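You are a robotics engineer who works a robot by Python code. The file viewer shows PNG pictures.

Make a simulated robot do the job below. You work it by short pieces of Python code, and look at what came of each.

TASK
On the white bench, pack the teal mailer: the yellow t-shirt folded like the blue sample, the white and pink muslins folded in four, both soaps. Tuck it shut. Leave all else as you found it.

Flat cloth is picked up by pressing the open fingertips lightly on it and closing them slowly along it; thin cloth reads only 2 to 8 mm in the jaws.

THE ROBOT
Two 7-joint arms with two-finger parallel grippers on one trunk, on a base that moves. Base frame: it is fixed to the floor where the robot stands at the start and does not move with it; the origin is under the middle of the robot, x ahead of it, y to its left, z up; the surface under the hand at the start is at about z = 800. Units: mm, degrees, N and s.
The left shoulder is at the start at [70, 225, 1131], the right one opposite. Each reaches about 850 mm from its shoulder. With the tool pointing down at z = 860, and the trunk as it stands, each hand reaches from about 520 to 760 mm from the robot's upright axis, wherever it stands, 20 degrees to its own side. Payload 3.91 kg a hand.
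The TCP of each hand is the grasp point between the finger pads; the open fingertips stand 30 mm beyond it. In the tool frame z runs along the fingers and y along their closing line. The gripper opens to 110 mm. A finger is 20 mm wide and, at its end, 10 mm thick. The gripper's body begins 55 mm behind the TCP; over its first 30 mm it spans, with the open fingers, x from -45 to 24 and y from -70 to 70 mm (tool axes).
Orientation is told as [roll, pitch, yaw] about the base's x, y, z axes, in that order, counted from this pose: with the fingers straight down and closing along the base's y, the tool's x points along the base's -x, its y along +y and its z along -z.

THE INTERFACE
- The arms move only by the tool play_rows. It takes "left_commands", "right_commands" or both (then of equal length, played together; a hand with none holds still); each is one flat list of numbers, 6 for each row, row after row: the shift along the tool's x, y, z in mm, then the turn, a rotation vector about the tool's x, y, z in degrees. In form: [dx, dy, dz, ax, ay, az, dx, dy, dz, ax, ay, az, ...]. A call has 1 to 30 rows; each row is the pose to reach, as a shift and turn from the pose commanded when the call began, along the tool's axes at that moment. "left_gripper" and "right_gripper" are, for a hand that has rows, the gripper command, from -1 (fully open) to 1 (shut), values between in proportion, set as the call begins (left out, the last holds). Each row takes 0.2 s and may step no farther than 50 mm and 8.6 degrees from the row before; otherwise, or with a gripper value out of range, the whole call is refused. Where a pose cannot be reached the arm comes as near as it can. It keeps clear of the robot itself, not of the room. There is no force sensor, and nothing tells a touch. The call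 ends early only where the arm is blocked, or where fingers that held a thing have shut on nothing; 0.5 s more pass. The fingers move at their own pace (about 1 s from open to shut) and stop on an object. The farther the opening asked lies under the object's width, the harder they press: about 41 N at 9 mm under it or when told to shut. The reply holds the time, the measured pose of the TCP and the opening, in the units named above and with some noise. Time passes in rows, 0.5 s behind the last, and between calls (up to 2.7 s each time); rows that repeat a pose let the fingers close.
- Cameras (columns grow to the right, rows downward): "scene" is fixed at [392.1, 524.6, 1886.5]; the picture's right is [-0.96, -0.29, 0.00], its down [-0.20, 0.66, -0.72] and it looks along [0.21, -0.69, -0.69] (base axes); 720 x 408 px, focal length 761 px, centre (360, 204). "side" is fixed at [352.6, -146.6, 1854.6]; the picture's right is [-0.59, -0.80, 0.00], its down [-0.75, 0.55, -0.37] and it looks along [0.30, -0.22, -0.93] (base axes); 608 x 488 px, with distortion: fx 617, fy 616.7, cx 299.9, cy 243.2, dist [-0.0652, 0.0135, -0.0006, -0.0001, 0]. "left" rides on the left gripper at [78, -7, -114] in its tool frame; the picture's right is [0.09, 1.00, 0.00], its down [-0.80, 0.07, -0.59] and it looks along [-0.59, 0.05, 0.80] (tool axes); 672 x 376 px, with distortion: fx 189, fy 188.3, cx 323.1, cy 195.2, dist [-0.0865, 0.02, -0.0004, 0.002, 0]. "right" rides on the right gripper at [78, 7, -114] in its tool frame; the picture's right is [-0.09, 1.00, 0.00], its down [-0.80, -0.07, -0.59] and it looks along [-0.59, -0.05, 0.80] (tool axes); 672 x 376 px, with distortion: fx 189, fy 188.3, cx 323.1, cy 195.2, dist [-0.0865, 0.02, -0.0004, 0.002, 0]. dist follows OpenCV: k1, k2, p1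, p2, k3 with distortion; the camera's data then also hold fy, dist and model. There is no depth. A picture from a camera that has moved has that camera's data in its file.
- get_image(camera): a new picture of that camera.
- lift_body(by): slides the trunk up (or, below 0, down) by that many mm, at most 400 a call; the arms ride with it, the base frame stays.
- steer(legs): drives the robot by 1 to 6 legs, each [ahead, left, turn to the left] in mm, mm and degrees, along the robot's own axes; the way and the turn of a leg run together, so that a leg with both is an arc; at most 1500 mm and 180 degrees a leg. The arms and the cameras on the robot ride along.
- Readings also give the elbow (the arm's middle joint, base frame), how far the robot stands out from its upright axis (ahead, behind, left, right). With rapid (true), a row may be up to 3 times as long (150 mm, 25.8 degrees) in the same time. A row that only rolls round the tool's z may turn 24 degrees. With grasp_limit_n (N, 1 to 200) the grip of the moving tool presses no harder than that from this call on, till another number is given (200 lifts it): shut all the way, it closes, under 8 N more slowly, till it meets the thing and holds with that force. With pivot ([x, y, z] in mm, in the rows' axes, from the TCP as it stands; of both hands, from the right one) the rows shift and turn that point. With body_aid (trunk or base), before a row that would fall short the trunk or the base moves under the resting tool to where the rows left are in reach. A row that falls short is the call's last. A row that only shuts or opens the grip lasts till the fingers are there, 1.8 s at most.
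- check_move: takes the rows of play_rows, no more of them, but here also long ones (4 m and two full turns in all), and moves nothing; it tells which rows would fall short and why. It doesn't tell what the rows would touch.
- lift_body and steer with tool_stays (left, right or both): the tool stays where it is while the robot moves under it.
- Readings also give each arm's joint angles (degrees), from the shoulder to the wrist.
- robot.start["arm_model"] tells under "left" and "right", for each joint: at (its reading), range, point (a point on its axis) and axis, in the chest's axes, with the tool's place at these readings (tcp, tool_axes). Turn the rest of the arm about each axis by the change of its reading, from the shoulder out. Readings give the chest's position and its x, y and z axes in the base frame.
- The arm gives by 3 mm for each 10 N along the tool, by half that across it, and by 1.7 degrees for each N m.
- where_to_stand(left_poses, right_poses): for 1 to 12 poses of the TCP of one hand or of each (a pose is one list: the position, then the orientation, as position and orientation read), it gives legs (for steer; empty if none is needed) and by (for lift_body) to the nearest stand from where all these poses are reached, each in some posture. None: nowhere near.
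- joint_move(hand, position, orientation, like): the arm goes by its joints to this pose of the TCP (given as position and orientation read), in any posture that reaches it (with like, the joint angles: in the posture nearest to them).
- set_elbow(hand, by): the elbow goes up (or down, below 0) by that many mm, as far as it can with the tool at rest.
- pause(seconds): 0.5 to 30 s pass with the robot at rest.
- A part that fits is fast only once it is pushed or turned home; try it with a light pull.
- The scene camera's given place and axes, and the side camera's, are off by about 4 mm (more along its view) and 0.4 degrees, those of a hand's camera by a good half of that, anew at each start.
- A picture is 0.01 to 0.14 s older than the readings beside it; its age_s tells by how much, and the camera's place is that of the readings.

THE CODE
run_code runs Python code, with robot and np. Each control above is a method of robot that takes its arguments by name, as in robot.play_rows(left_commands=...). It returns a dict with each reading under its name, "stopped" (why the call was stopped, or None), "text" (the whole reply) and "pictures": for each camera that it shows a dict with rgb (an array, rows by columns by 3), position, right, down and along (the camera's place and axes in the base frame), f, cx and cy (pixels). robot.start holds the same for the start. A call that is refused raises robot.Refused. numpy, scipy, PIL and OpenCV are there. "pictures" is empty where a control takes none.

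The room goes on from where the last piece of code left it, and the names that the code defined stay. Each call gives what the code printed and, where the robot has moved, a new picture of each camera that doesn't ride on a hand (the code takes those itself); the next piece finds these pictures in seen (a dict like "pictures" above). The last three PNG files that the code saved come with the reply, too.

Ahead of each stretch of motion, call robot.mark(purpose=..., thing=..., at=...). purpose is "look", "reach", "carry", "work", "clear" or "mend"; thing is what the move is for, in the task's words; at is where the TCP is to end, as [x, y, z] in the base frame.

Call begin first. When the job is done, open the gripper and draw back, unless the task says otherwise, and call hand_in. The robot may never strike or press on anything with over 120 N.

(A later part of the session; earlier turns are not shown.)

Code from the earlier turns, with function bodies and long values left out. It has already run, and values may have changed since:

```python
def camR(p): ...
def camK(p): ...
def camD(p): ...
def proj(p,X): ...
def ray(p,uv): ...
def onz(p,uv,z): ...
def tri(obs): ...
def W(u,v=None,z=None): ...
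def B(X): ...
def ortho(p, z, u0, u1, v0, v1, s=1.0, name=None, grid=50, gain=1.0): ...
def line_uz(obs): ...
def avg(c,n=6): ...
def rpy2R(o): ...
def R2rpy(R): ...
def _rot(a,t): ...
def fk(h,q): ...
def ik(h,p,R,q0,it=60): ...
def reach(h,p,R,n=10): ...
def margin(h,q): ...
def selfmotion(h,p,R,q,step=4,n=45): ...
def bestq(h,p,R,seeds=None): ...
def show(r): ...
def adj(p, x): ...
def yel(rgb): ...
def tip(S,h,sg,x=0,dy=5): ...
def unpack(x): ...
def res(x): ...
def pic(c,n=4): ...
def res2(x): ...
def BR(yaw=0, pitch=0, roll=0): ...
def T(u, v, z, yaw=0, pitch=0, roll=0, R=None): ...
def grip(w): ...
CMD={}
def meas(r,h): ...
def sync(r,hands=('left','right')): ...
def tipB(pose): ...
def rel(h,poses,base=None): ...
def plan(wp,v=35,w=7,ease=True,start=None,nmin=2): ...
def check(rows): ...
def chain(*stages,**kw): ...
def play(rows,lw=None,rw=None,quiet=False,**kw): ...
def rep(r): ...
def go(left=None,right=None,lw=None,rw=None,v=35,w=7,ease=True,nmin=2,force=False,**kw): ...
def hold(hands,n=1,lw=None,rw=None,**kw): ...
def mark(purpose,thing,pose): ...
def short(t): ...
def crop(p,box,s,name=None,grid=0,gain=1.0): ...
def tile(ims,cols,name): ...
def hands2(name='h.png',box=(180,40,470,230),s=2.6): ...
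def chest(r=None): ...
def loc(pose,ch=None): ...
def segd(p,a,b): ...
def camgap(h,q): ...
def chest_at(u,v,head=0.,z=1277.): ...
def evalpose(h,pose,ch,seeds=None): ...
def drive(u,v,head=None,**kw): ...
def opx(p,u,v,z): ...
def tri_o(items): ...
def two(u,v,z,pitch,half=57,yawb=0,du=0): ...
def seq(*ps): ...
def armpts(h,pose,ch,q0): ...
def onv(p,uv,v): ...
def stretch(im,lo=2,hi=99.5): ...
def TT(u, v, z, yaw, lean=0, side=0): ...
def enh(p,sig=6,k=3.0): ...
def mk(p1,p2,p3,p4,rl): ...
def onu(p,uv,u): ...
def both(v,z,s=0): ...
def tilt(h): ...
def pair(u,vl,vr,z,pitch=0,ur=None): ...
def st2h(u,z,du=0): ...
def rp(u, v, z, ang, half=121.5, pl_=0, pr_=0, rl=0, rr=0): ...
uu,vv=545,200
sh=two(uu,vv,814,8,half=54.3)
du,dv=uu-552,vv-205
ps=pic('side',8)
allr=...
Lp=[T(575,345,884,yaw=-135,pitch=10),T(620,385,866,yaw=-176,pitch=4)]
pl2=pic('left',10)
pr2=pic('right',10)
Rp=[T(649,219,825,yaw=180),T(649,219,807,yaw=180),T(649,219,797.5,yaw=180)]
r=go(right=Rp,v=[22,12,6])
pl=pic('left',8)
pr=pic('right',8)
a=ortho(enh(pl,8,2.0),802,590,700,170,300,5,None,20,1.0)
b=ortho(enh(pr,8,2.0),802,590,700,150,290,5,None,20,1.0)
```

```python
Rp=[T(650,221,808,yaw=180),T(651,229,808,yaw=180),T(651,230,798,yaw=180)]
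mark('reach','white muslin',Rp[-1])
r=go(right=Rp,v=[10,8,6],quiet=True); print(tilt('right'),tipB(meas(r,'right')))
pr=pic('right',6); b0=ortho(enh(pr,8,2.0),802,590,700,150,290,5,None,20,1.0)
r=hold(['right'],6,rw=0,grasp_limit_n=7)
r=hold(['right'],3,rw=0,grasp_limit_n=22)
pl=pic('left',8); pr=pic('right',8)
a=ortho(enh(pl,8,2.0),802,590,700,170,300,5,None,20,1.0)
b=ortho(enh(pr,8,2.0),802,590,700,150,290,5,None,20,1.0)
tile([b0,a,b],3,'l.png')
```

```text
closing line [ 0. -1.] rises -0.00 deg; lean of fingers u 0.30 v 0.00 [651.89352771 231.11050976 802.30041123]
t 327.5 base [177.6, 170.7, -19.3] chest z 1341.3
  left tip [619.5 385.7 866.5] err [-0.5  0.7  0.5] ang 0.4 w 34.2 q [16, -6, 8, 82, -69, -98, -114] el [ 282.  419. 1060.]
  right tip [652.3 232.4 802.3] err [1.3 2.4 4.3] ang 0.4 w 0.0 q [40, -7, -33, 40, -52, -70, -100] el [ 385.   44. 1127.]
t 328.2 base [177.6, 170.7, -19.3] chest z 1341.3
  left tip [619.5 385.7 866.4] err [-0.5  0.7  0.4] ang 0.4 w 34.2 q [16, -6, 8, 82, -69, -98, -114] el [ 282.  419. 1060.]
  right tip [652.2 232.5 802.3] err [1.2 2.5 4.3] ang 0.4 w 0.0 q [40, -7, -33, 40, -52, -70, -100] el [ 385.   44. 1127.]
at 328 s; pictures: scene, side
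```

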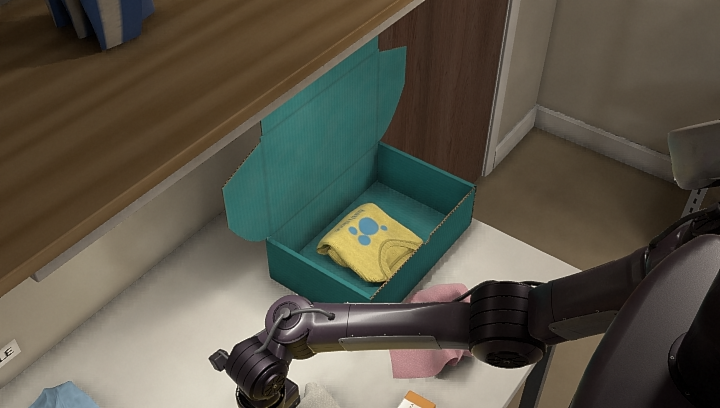

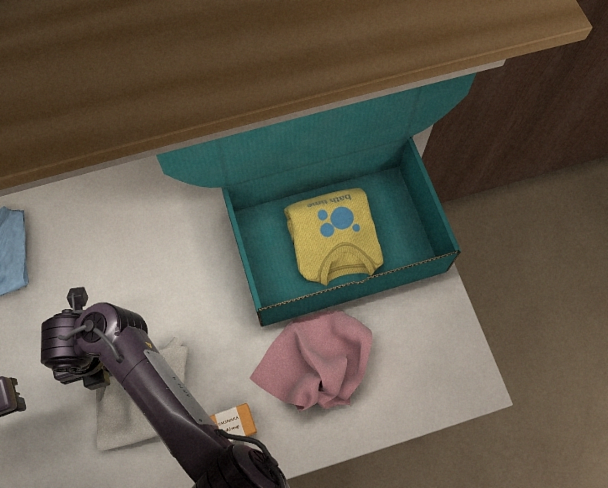

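View /workdir/runs/start0/l.png

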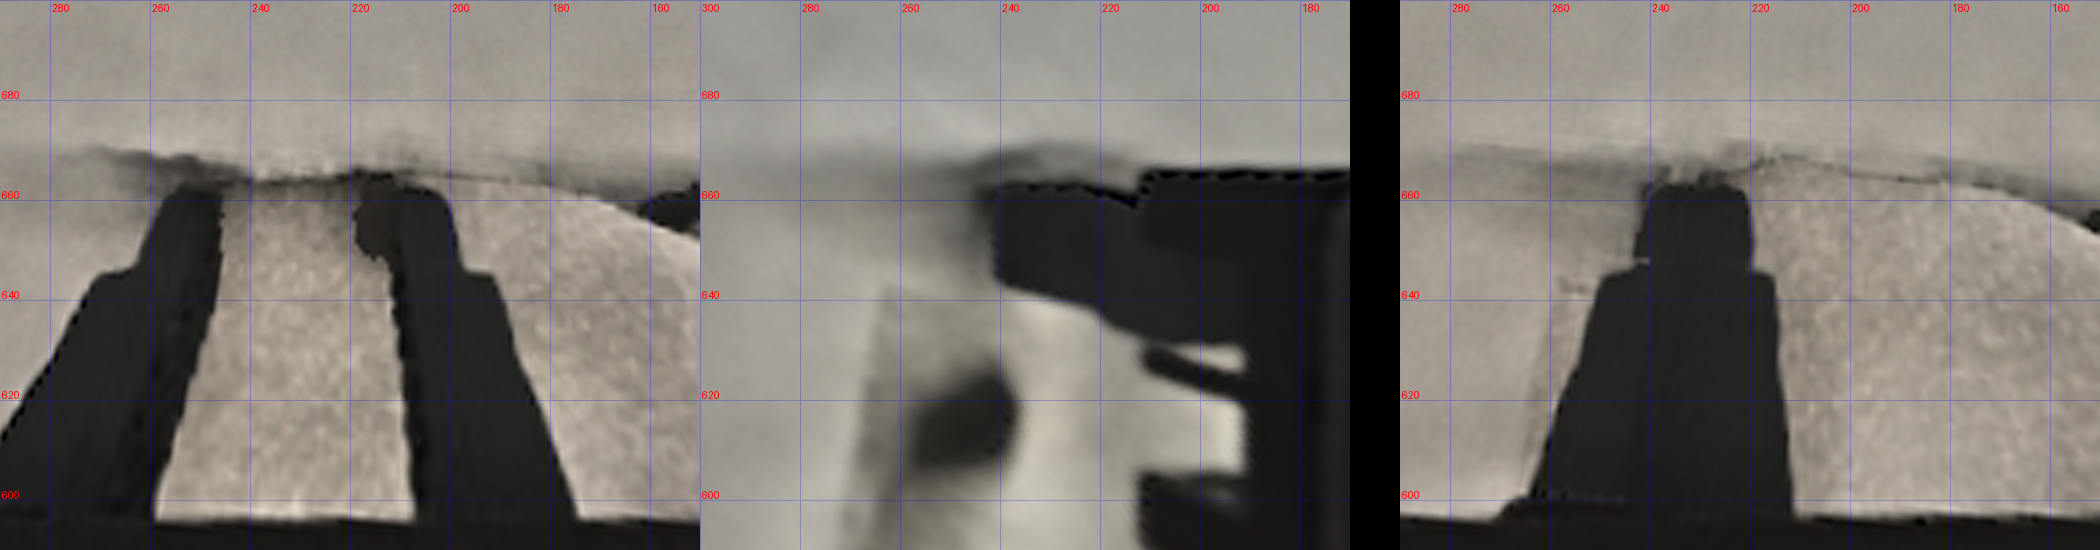

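```python
mark('mend','white muslin',T(652,215,798,yaw=180))
r=go(right=[T(652,231,816,yaw=180)],v=12,quiet=True)
r=go(right=[T(652,222,820,yaw=180,roll=0.7),T(652,216,815,yaw=180,roll=1.4),T(652,215,806,yaw=180,roll=1.4),T(652,215,797.5,yaw=180,roll=1.4)],v=[5,5,8,6],rw=34,grasp_limit_n=200); print(tilt('right'))
pl=pic('left',8); pr=pic('right',8)
a=ortho(enh(pl,8,2.0),802,590,700,170,280,5,None,20,1.0)
b=ortho(enh(pr,8,2.0),802,590,700,150,280,5,None,20,1.0)
tile([a,b],2,'l.png')
```

```text
t 331.7 base [177.6, 170.7, -19.3] chest z 1341.5
  left tip [618.8 385.7 866.7] err [-1.2  0.7  0.7] ang 0.4 w 34.2 q [16, -6, 8, 82, -69, -98, -113] el [ 282.  419. 1060.]
  right tip [652.7 215.4 802.4] err [0.7 0.4 4.9] ang 0.5 w 34.0 q [39, -4, -31, 42, -54, -69, -99] el [ 382.   31. 1121.]
closing line [ 0. -1.] rises -1.20 deg; lean of fingers u 0.50 v 1.20
at 332 s; pictures: scene, side, l.png
```

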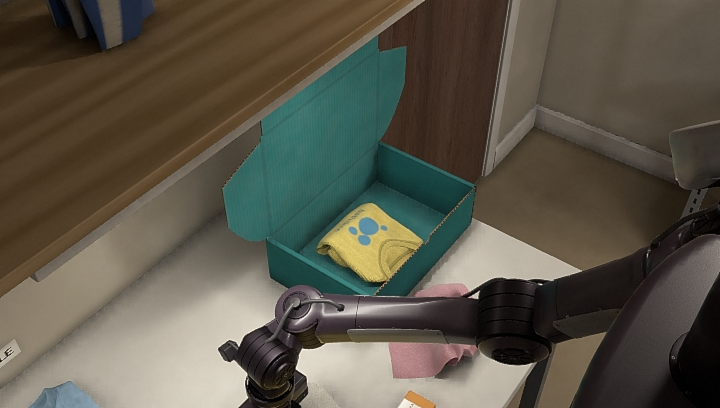

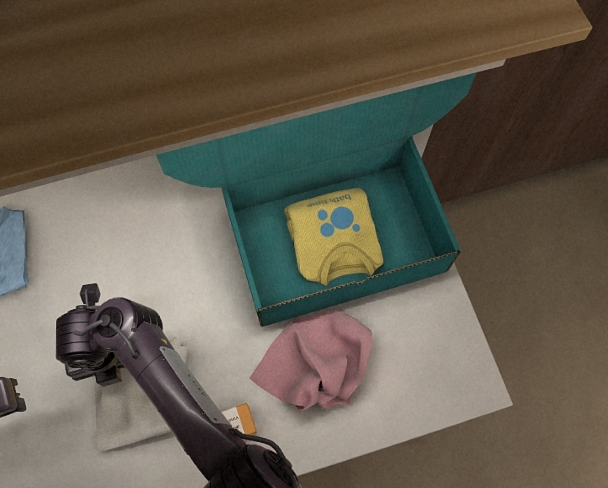

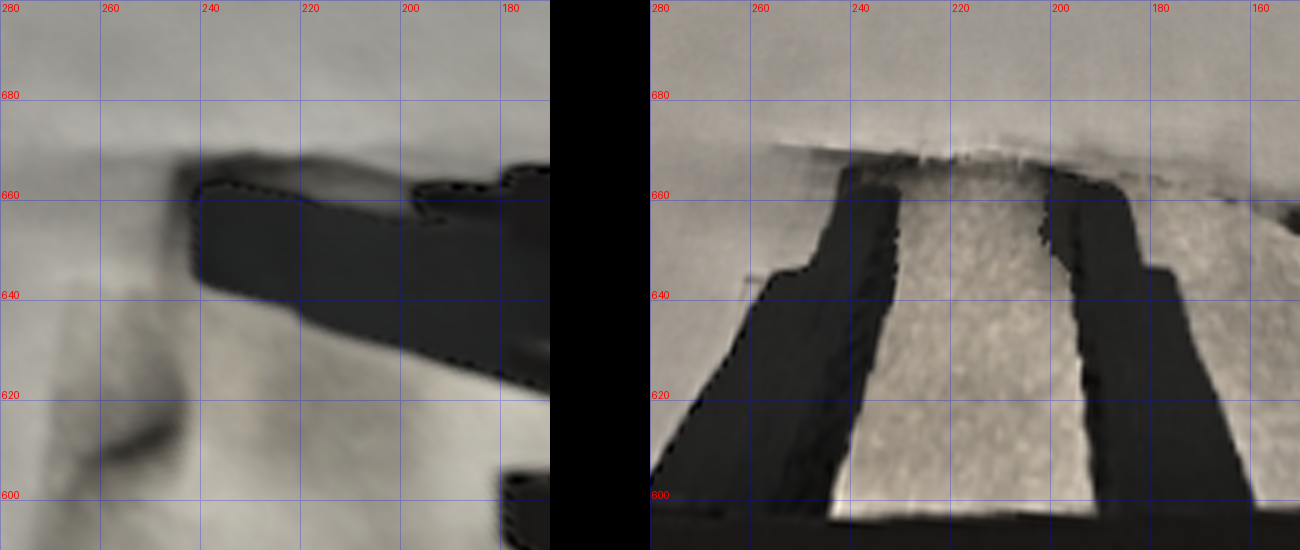

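```python
r=hold(['right'],6,rw=0,grasp_limit_n=7)
if r['right_gripper_width']>0.5: r=hold(['right'],3,rw=0,grasp_limit_n=22)
pl=pic('left',8); pr=pic('right',8)
a=ortho(enh(pl,8,2.0),802,590,700,170,280,5,None,20,1.0)
b=ortho(enh(pr,8,2.0),802,590,700,150,280,5,None,20,1.0)
tile([a,b],2,'l.png')
```

```text
t 335.4 base [177.6, 170.7, -19.3] chest z 1341.3
  left tip [619.5 385.6 866.4] err [-0.5  0.6  0.4] ang 0.4 w 34.2 q [16, -6, 8, 82, -69, -98, -114] el [ 282.  419. 1060.]
  right tip [652.9 215.9 802.2] err [0.9 0.9 4.7] ang 0.5 w 2.0 q [39, -4, -31, 42, -55, -69, -99] el [ 383.   31. 1121.]
t 336.1 base [177.6, 170.7, -19.3] chest z 1341.3
  left tip [619.5 385.6 866.4] err [-0.5  0.6  0.4] ang 0.4 w 34.2 q [16, -6, 8, 82, -69, -98, -114] el [ 282.  419. 1060.]
  right tip [652.9 215.9 802.2] err [0.9 0.9 4.7] ang 0.5 w 2.0 q [39, -4, -31, 42, -55, -69, -99] el [ 383.   31. 1121.]
at 336 s; pictures: scene, side, l.png
```

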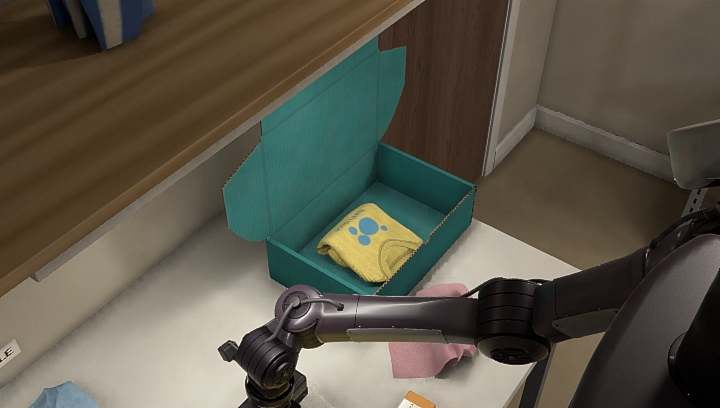

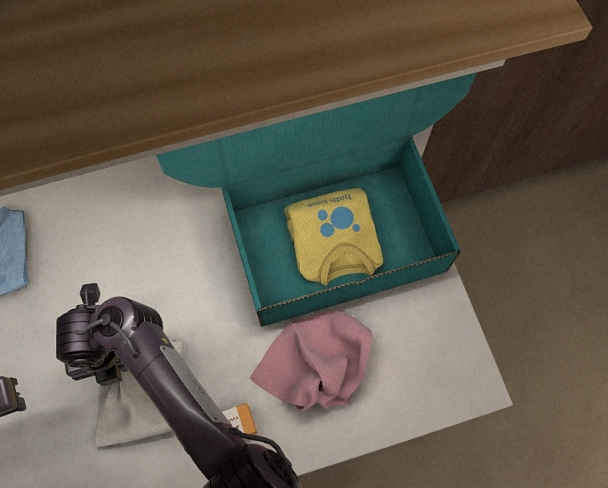

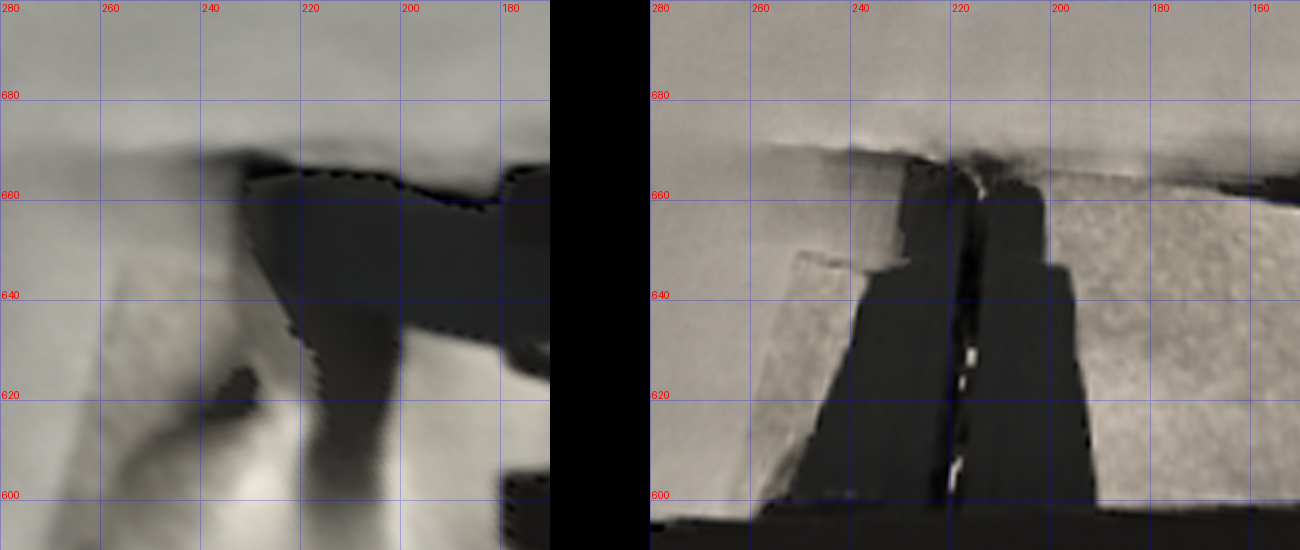

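```python
Rp=[T(652,215,815,yaw=180,roll=1.4),T(635,185,865,yaw=162,pitch=6,roll=5),T(605,120,900,yaw=120,pitch=14,roll=12)]
Lp=[CMD['left'],T(625,360,866,yaw=-178,pitch=4),T(636,285,856,yaw=-180,pitch=2)]
rows=plan({'left':Lp,'right':Rp},v=[8,24,28],w=8); t=check(rows); print(len(rows['left']),t)
if 'every row' in t:
    mark('mend','white muslin',Rp[-1])
    r=play(rows)
    pl=pic('left',8); pr=pic('right',8); ps=pic('side',8)
    ortho(enh(pl,8,2.0),802,520,720,100,320,4,'l.png',20,1.0)
    ortho(enh(ps,8,2.0),802,480,720,60,320,3,'r.png',20,1.0)
```

```text
13 every row is in reach
t 340.8 base [177.6, 170.7, -19.3] chest z 1341.3
  left tip [636.5 284.9 856.8] err [ 0.5 -0.1  0.8] ang 0.3 w 34.2 q [24, -6, -10, 69, -61, -92, -108] el [ 321.  413. 1078.]
  right tip [604.3 119.2 901.2] err [-0.7 -0.8  1.2] ang 0.3 w 2.0 q [54, 41, -73, 99, -64, -30, 13] el [ 376. -186. 1205.]
at 341 s; pictures: scene, side, l.png, r.png
```

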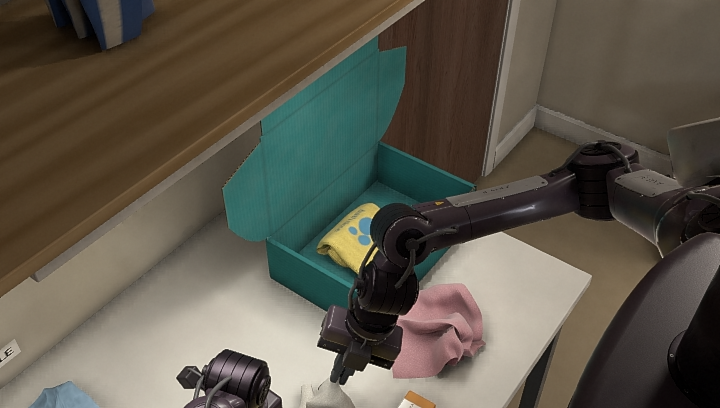

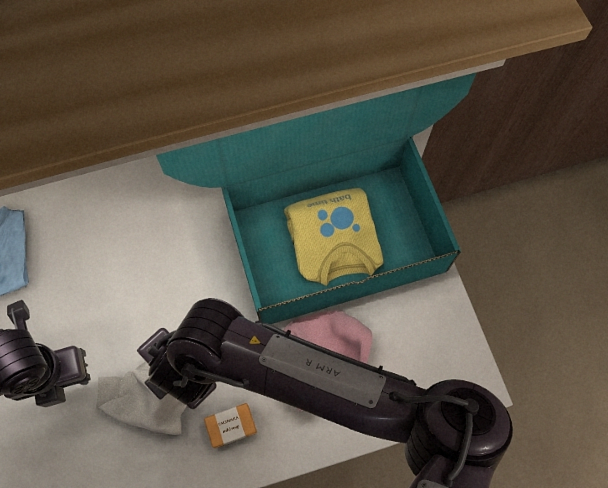

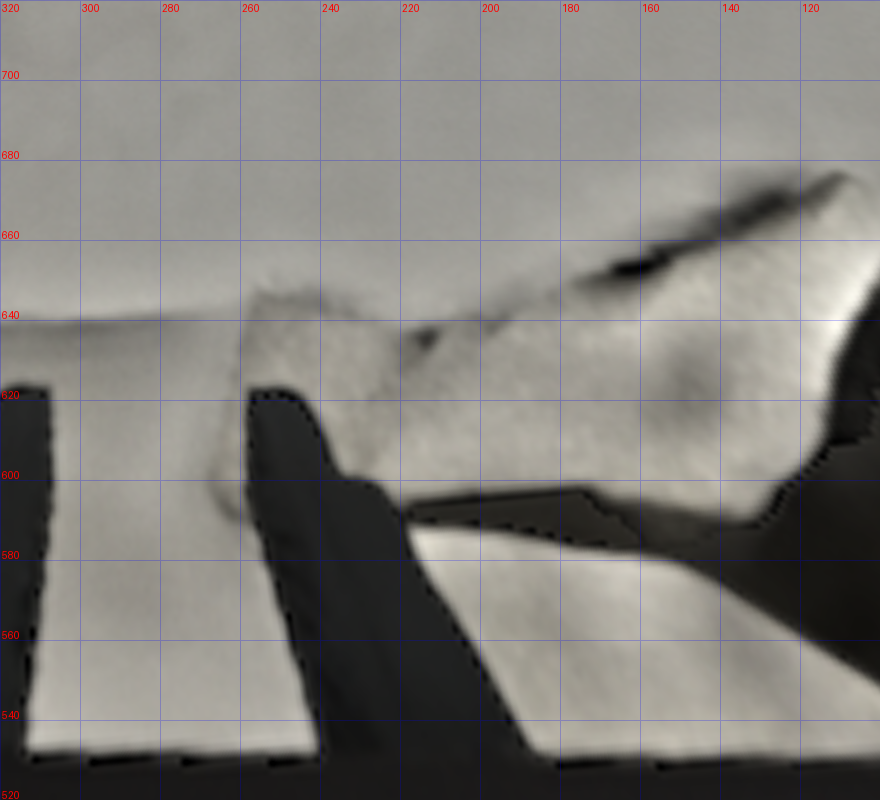

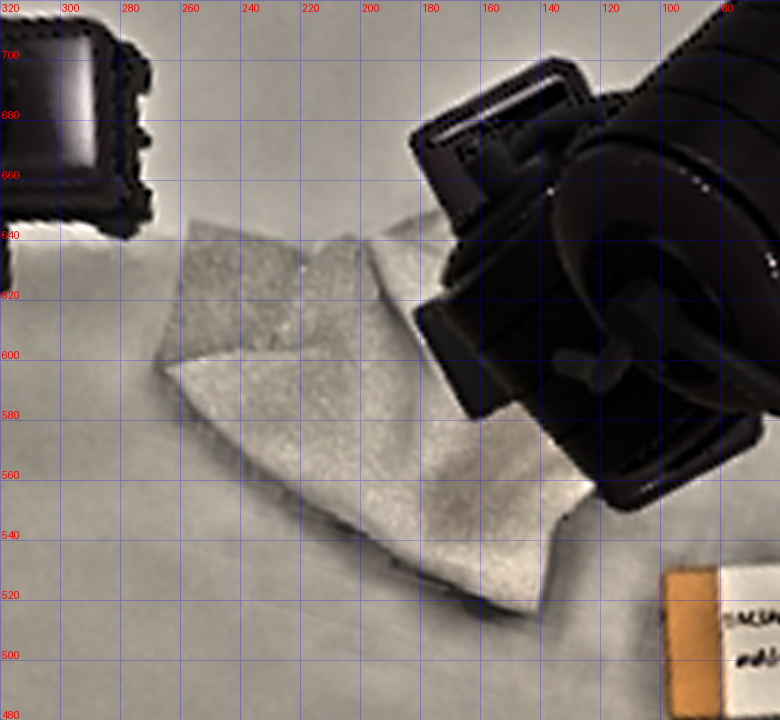

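```python
Rp=[T(560,120,915,yaw=108,pitch=16,roll=10),T(515,130,925,yaw=100,pitch=18,roll=8)]
Lp=[T(632,280,856,yaw=-155,pitch=3),T(622,268,852,yaw=-125,pitch=3)]
rows=plan({'left':Lp,'right':Rp},v=24,w=8); t=check(rows); print(len(rows['left']),t)
if 'every row' in t:
    mark('mend','white muslin',Rp[-1])
    r=play(rows)
    pl=pic('left',8); pr=pic('right',8); ps=pic('side',8)
    ortho(enh(pl,8,2.0),802,500,700,100,320,4,'l.png',20,1.0)
    ortho(enh(ps,8,2.0),802,460,720,60,320,3,'r.png',20,1.0)
```

```text
9 every row is in reach
t 343.8 base [177.6, 170.7, -19.3] chest z 1341.3
  left tip [622.1 267.4 852.4] err [ 0.1 -0.6  0.4] ang 0.2 w 34.2 q [17, -6, -16, 77, -36, -92, -72] el [ 287.  411. 1063.]
  right tip [514.2 129.8 924.9] err [-0.8 -0.2 -0.1] ang 0.3 w 2.0 q [48, 43, -73, 119, -74, -46, 51] el [ 357. -195. 1191.]
at 344 s; pictures: scene, side, l.png, r.png
```

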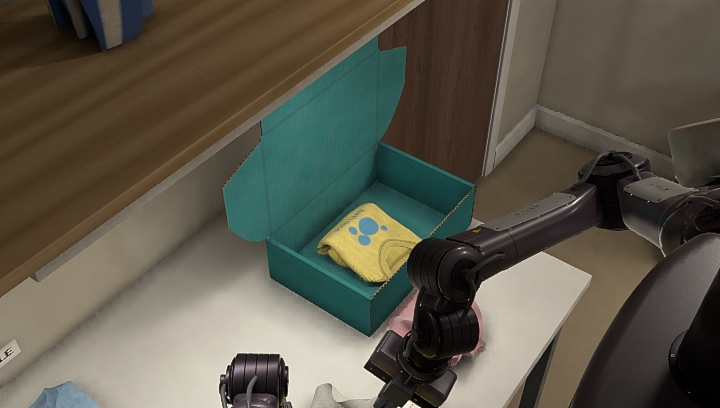

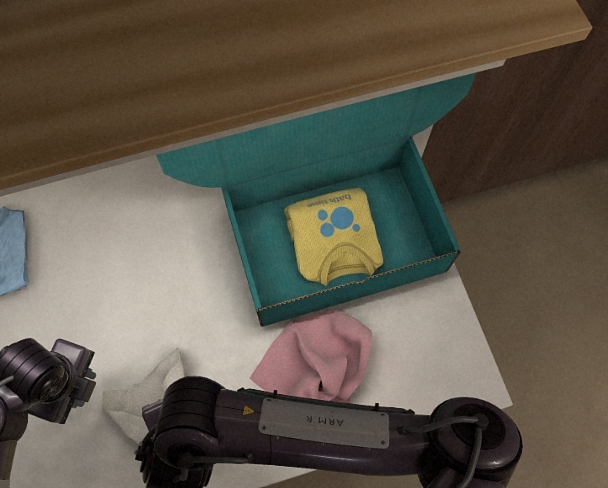

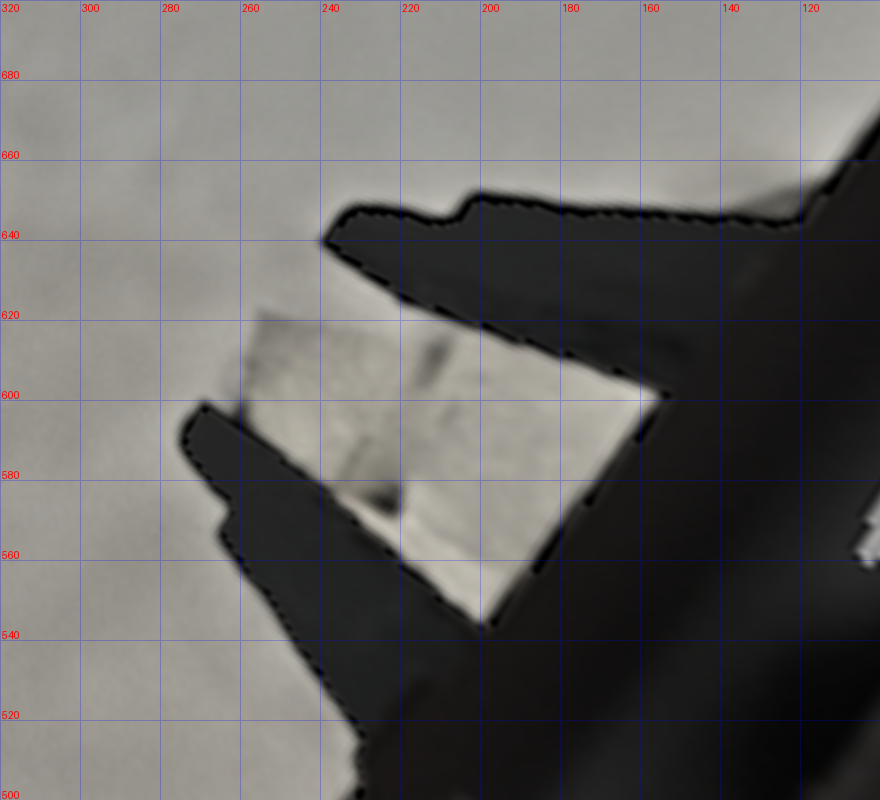

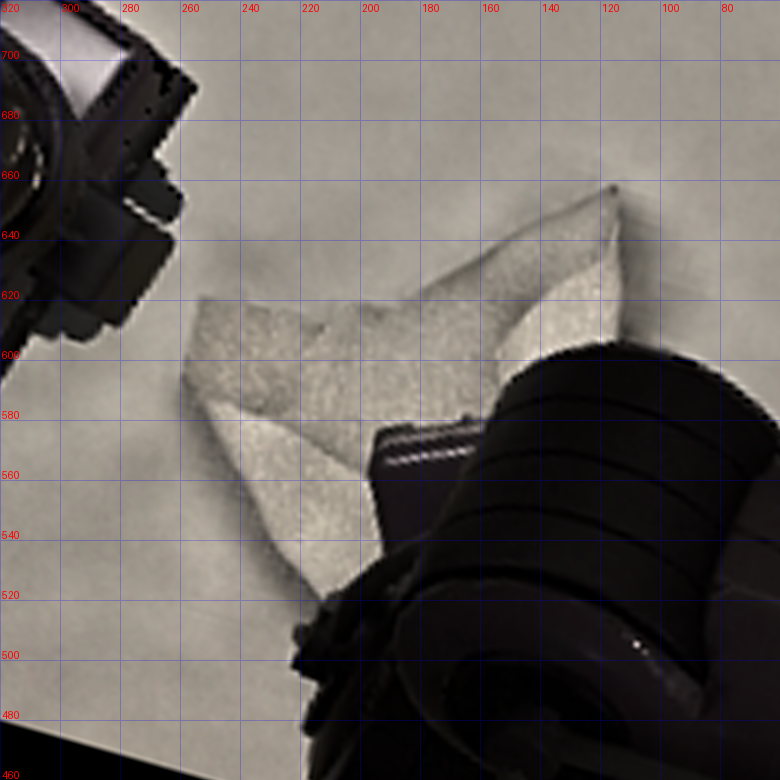

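```python
Lp=[T(614,250,845,yaw=-160,pitch=2),T(607,239,822,yaw=-188),T(607,238.5,807,yaw=-190),T(607,238.5,797.8,yaw=-190)]
rows=plan({'left':Lp},v=[25,20,12,6],w=8); t=check(rows); print(len(rows['left']),t)
if 'every row' in t:
    mark('reach','white muslin',Lp[-1])
    r=play(rows,lw=28,grasp_limit_n=200); print(tilt('left'))
    pl=pic('left',10); ps=pic('side',8)
    ortho(enh(pl,8,2.0),802,560,660,170,290,7,'l.png',10,1.0)
```

```text
14 every row is in reach
t 347.0 base [177.6, 170.8, -19.3] chest z 1341.3
  left tip [608.  237.8 801. ] err [ 1.  -0.7  3.2] ang 0.4 w 28.2 q [27, -3, -25, 59, -56, -79, -110] el [ 331.  422. 1083.]
  right tip [514.2 130.  925.5] err [-0.8 -0.   0.5] ang 0.4 w 2.0 q [48, 43, -73, 119, -74, -46, 51] el [ 358. -195. 1191.]
closing line [-0.17 -0.99] rises 0.30 deg; lean of fingers u 0.15 v -0.33
at 348 s; pictures: scene, side, l.png
```

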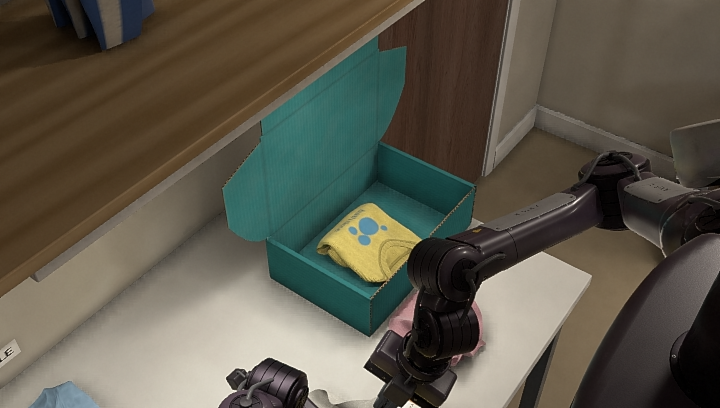

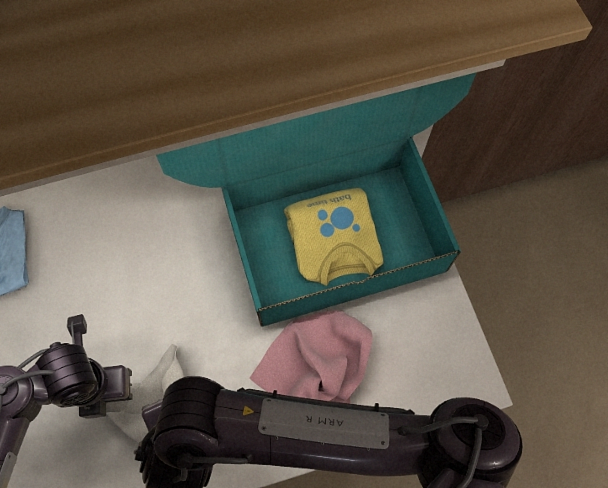

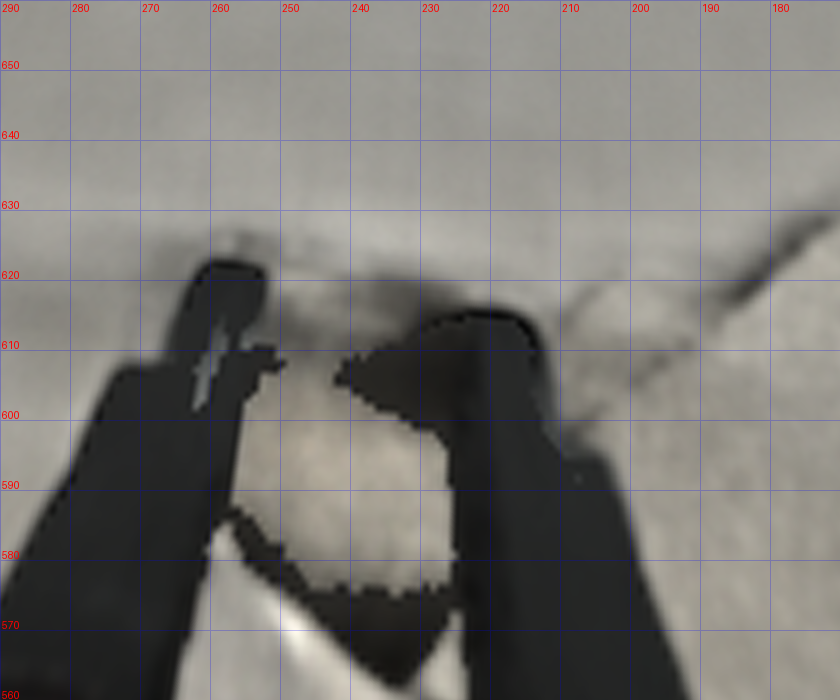

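```python
r=hold(['left'],6,lw=0,grasp_limit_n=7)
if r['left_gripper_width']>0.5: r=hold(['left'],3,lw=0,grasp_limit_n=22)
pl=pic('left',10); ps=pic('side',8)
a=ortho(pl,802,560,660,170,290,6,None,10,1.3)
b=ortho(enh(ps,8,2.0),802,520,680,110,290,4,None,20,1.0)
tile([a,b],2,'l.png')
```

```text
t 351.1 base [177.6, 170.7, -19.3] chest z 1341.2
  left tip [608.1 236.6 801.1] err [ 1.1 -1.9  3.3] ang 0.3 w 0.0 q [27, -3, -25, 58, -56, -80, -110] el [ 332.  421. 1083.]
  right tip [514.4 129.8 925.5] err [-0.6 -0.2  0.5] ang 0.4 w 2.0 q [48, 43, -73, 119, -75, -46, 51] el [ 358. -195. 1191.]
at 351 s; pictures: scene, side, l.png
```

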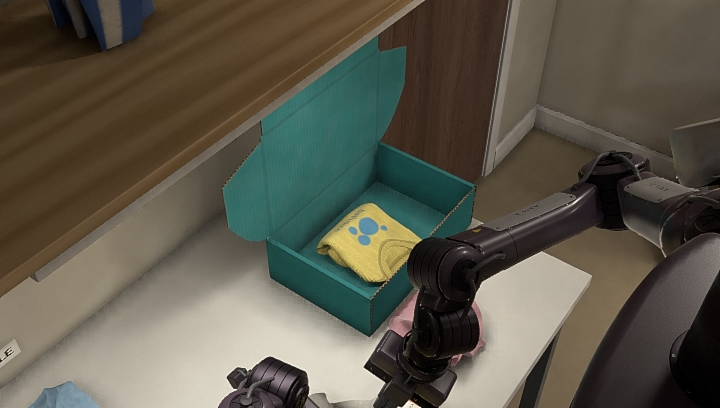

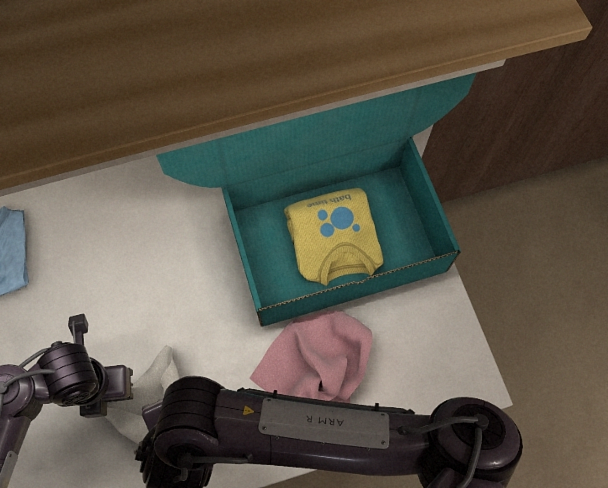

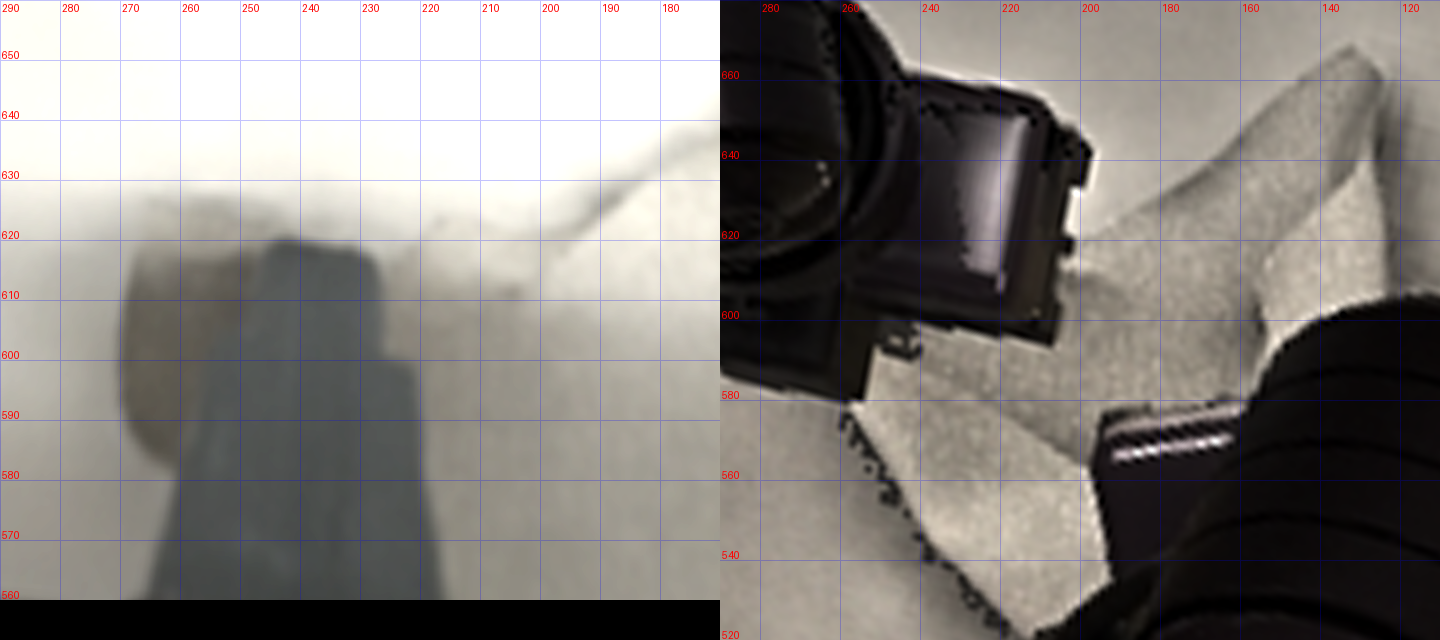

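```python
Rp=[T(470,150,905,yaw=92,pitch=18,roll=8),T(432,178,868,yaw=80,pitch=16,roll=8)]
rows=plan({'right':Rp},v=24,w=8); t=check(rows); print(len(rows['right']),t)
if 'every row' in t:
    mark('mend','white muslin',Rp[-1])
    r=play(rows)
    Lp=[T(608,238,815,yaw=-190),T(606,252,848,yaw=-160,pitch=2),T(600,262,850,yaw=-110,pitch=3)]
    rows=plan({'left':Lp},v=[12,25,25],w=8); t=check(rows); print(len(rows['left']),t)
    pl=pic('left',10); ps=pic('side',8); pr=pic('right',8)
    a=ortho(enh(pr,8,2.0),802,460,680,110,300,4,None,20,1.0)
    b=ortho(enh(ps,8,2.0),802,460,680,110,300,4,None,20,1.0)
    tile([a,b],2,'l.png')
```

```text
7 every row is in reach
t 352.9 base [177.6, 170.7, -19.3] chest z 1341.6
  left tip [608.  237.  801.1] err [ 1.  -1.5  3.3] ang 0.3 w 0.0 q [27, -3, -26, 58, -56, -79, -110] el [ 333.  420. 1084.]
  right tip [431.5 178.  868.2] err [-0.5 -0.   0.2] ang 0.4 w 2.0 q [37, 36, -79, 118, -67, -60, 70] el [ 336. -165. 1142.]
16 every row is in reach
at 353 s; pictures: scene, side, l.png
```

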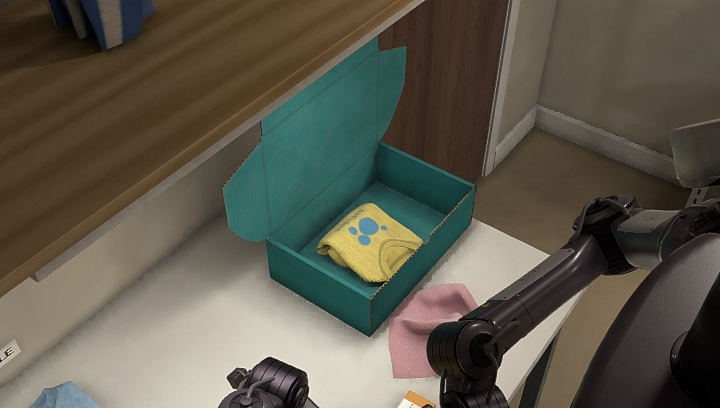

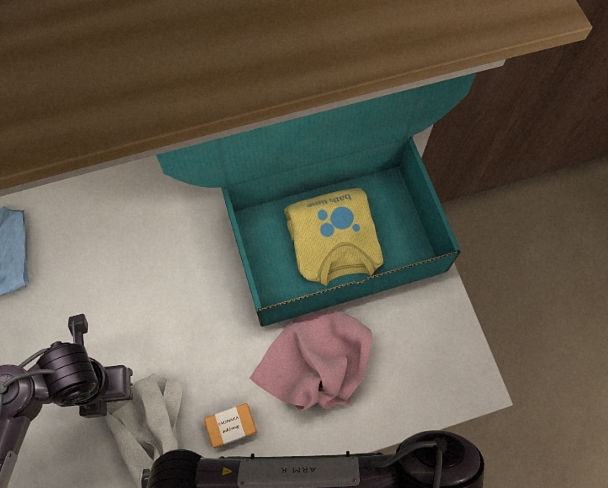

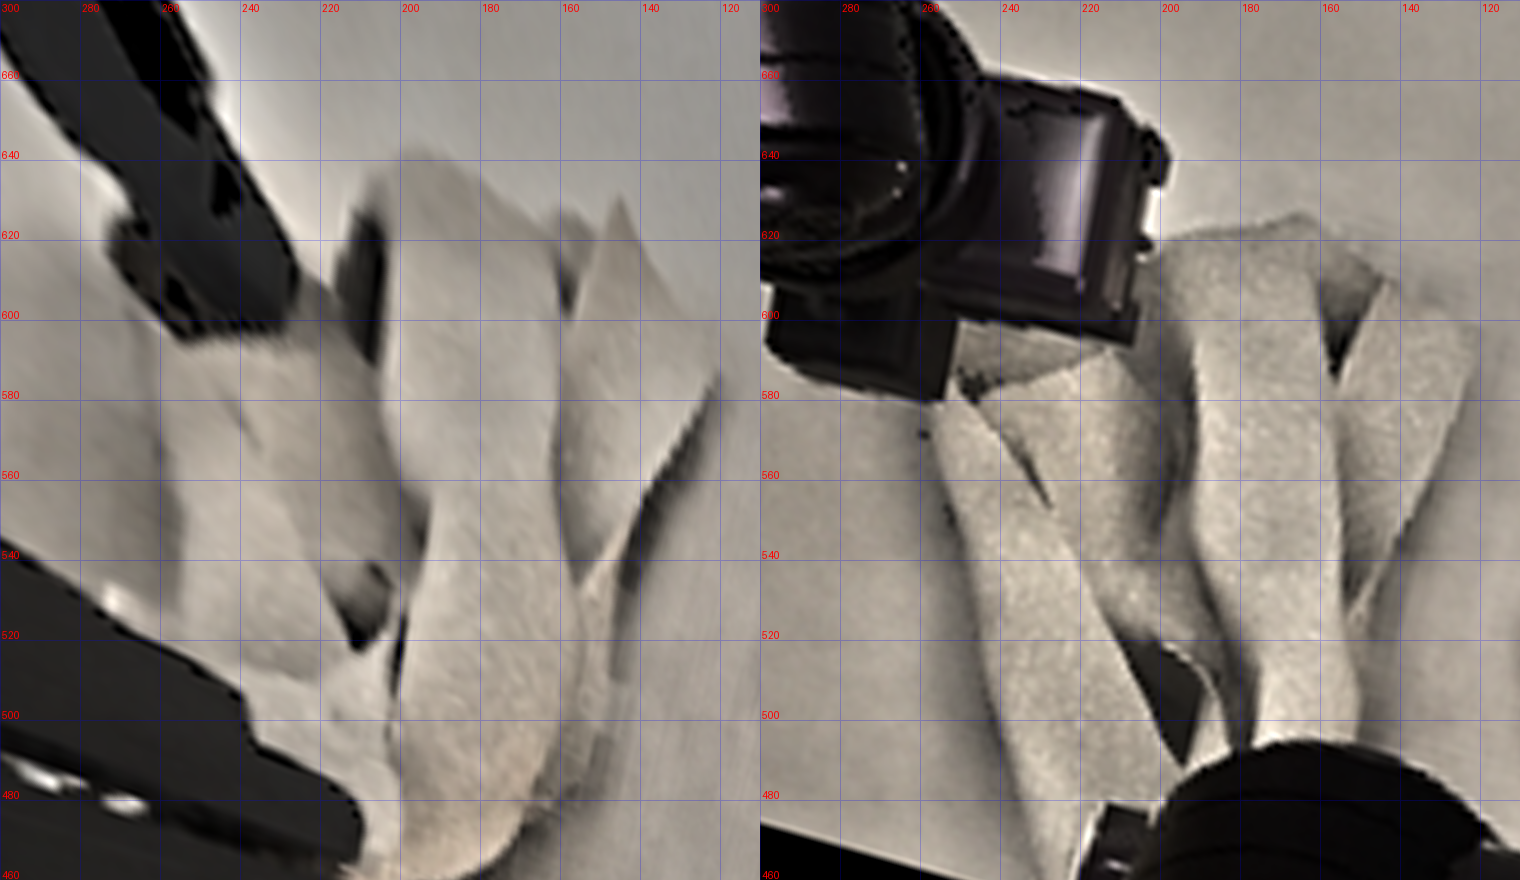

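```python
mark('mend','white muslin',T(612,244,822,yaw=-186))
r=go(left=[T(608,238,812,yaw=-190)],v=10,quiet=True)
r=go(left=[T(612,244,822,yaw=-186,roll=-0.8)],v=6,lw=31,grasp_limit_n=200,nmin=3); print(tilt('left'))
pl=pic('left',12)
a=ortho(pl,802,570,650,190,290,8,None,10,1.0)
b=ortho(enh(pl,12,1.5),802,570,650,190,290,8,None,10,1.0)
tile([a,b],2,'l.png')
```

```text
t 355.0 base [177.6, 170.7, -19.3] chest z 1341.6
  left tip [612.4 243.1 822.9] err [ 0.4 -0.9  0.9] ang 0.4 w 30.9 q [26, -5, -19, 62, -60, -85, -107] el [ 326.  413. 1081.]
  right tip [431.8 177.8 868.3] err [-0.2 -0.2  0.3] ang 0.3 w 2.0 q [37, 37, -79, 118, -67, -60, 70] el [ 337. -166. 1143.]
closing line [-0.1  -0.99] rises 1.00 deg; lean of fingers u 0.00 v -1.00
at 355 s; pictures: scene, side, l.png
```

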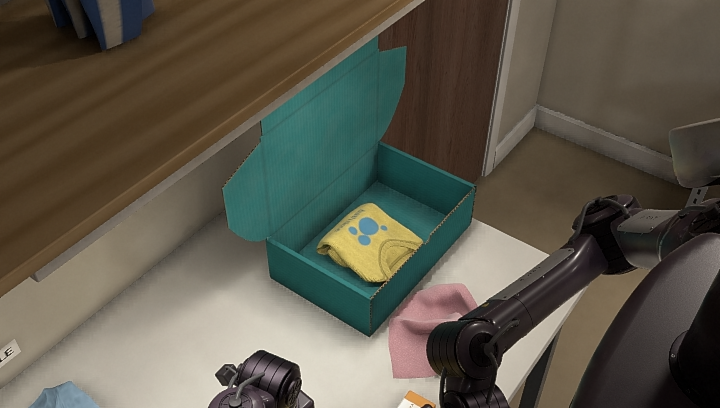

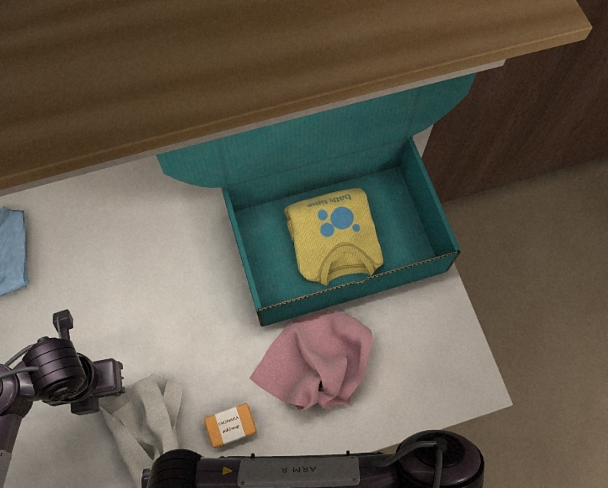

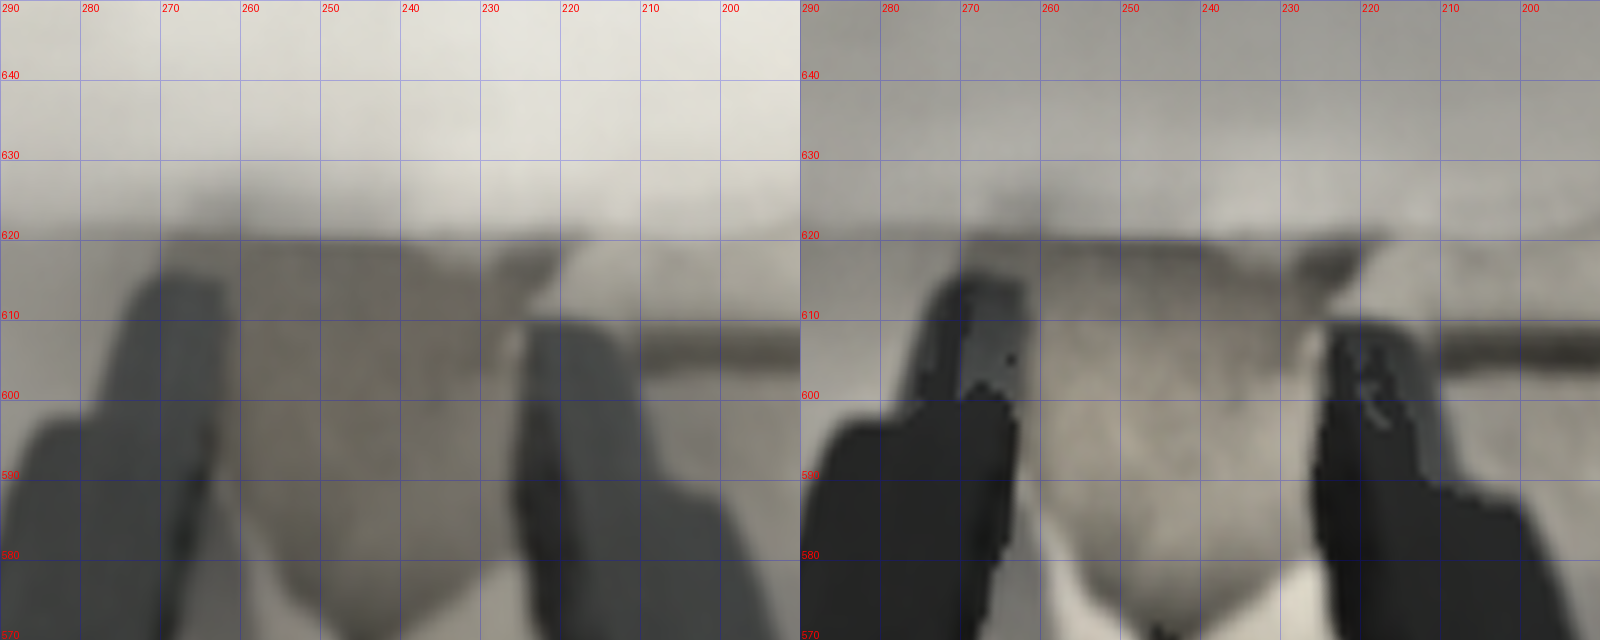

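```python
Lp=[T(616,247.5,807,yaw=-190,roll=-0.3),T(616,247.5,796.8,yaw=-190,roll=-0.3)]
mark('mend','white muslin',Lp[-1])
r=go(left=Lp,v=[10,6],lw=28); print(tilt('left'))
pl=pic('left',12)
a=ortho(pl,802,570,650,190,290,8,None,10,1.1)
r=hold(['left'],6,lw=0,grasp_limit_n=7)
if r['left_gripper_width']>0.5: r=hold(['left'],3,lw=0,grasp_limit_n=22)
pl=pic('left',10)
b=ortho(pl,802,570,650,190,290,8,None,10,1.1)
tile([a,b],2,'l.png')
```

```text
t 356.4 base [177.6, 170.8, -19.3] chest z 1341.7
  left tip [617.  246.6 800.9] err [ 1.  -0.9  4.1] ang 0.5 w 28.1 q [28, -2, -25, 57, -57, -78, -111] el [ 338.  425. 1087.]
  right tip [431.5 178.2 868.1] err [-0.5  0.2  0.1] ang 0.4 w 2.0 q [37, 36, -79, 118, -67, -60, 70] el [ 337. -166. 1143.]
closing line [-0.17 -0.99] rises 0.80 deg; lean of fingers u 0.06 v -0.82
t 362.6 base [177.6, 170.7, -19.3] chest z 1341.6
  left tip [617.4 245.8 801. ] err [ 1.4 -1.7  4.2] ang 0.3 w 0.0 q [29, -3, -25, 56, -57, -78, -111] el [ 340.  424. 1088.]
  right tip [431.6 178.  868.1] err [-0.4 -0.   0.1] ang 0.4 w 2.0 q [37, 36, -79, 118, -67, -60, 70] el [ 337. -166. 1143.]
at 363 s; pictures: scene, side, l.png
```

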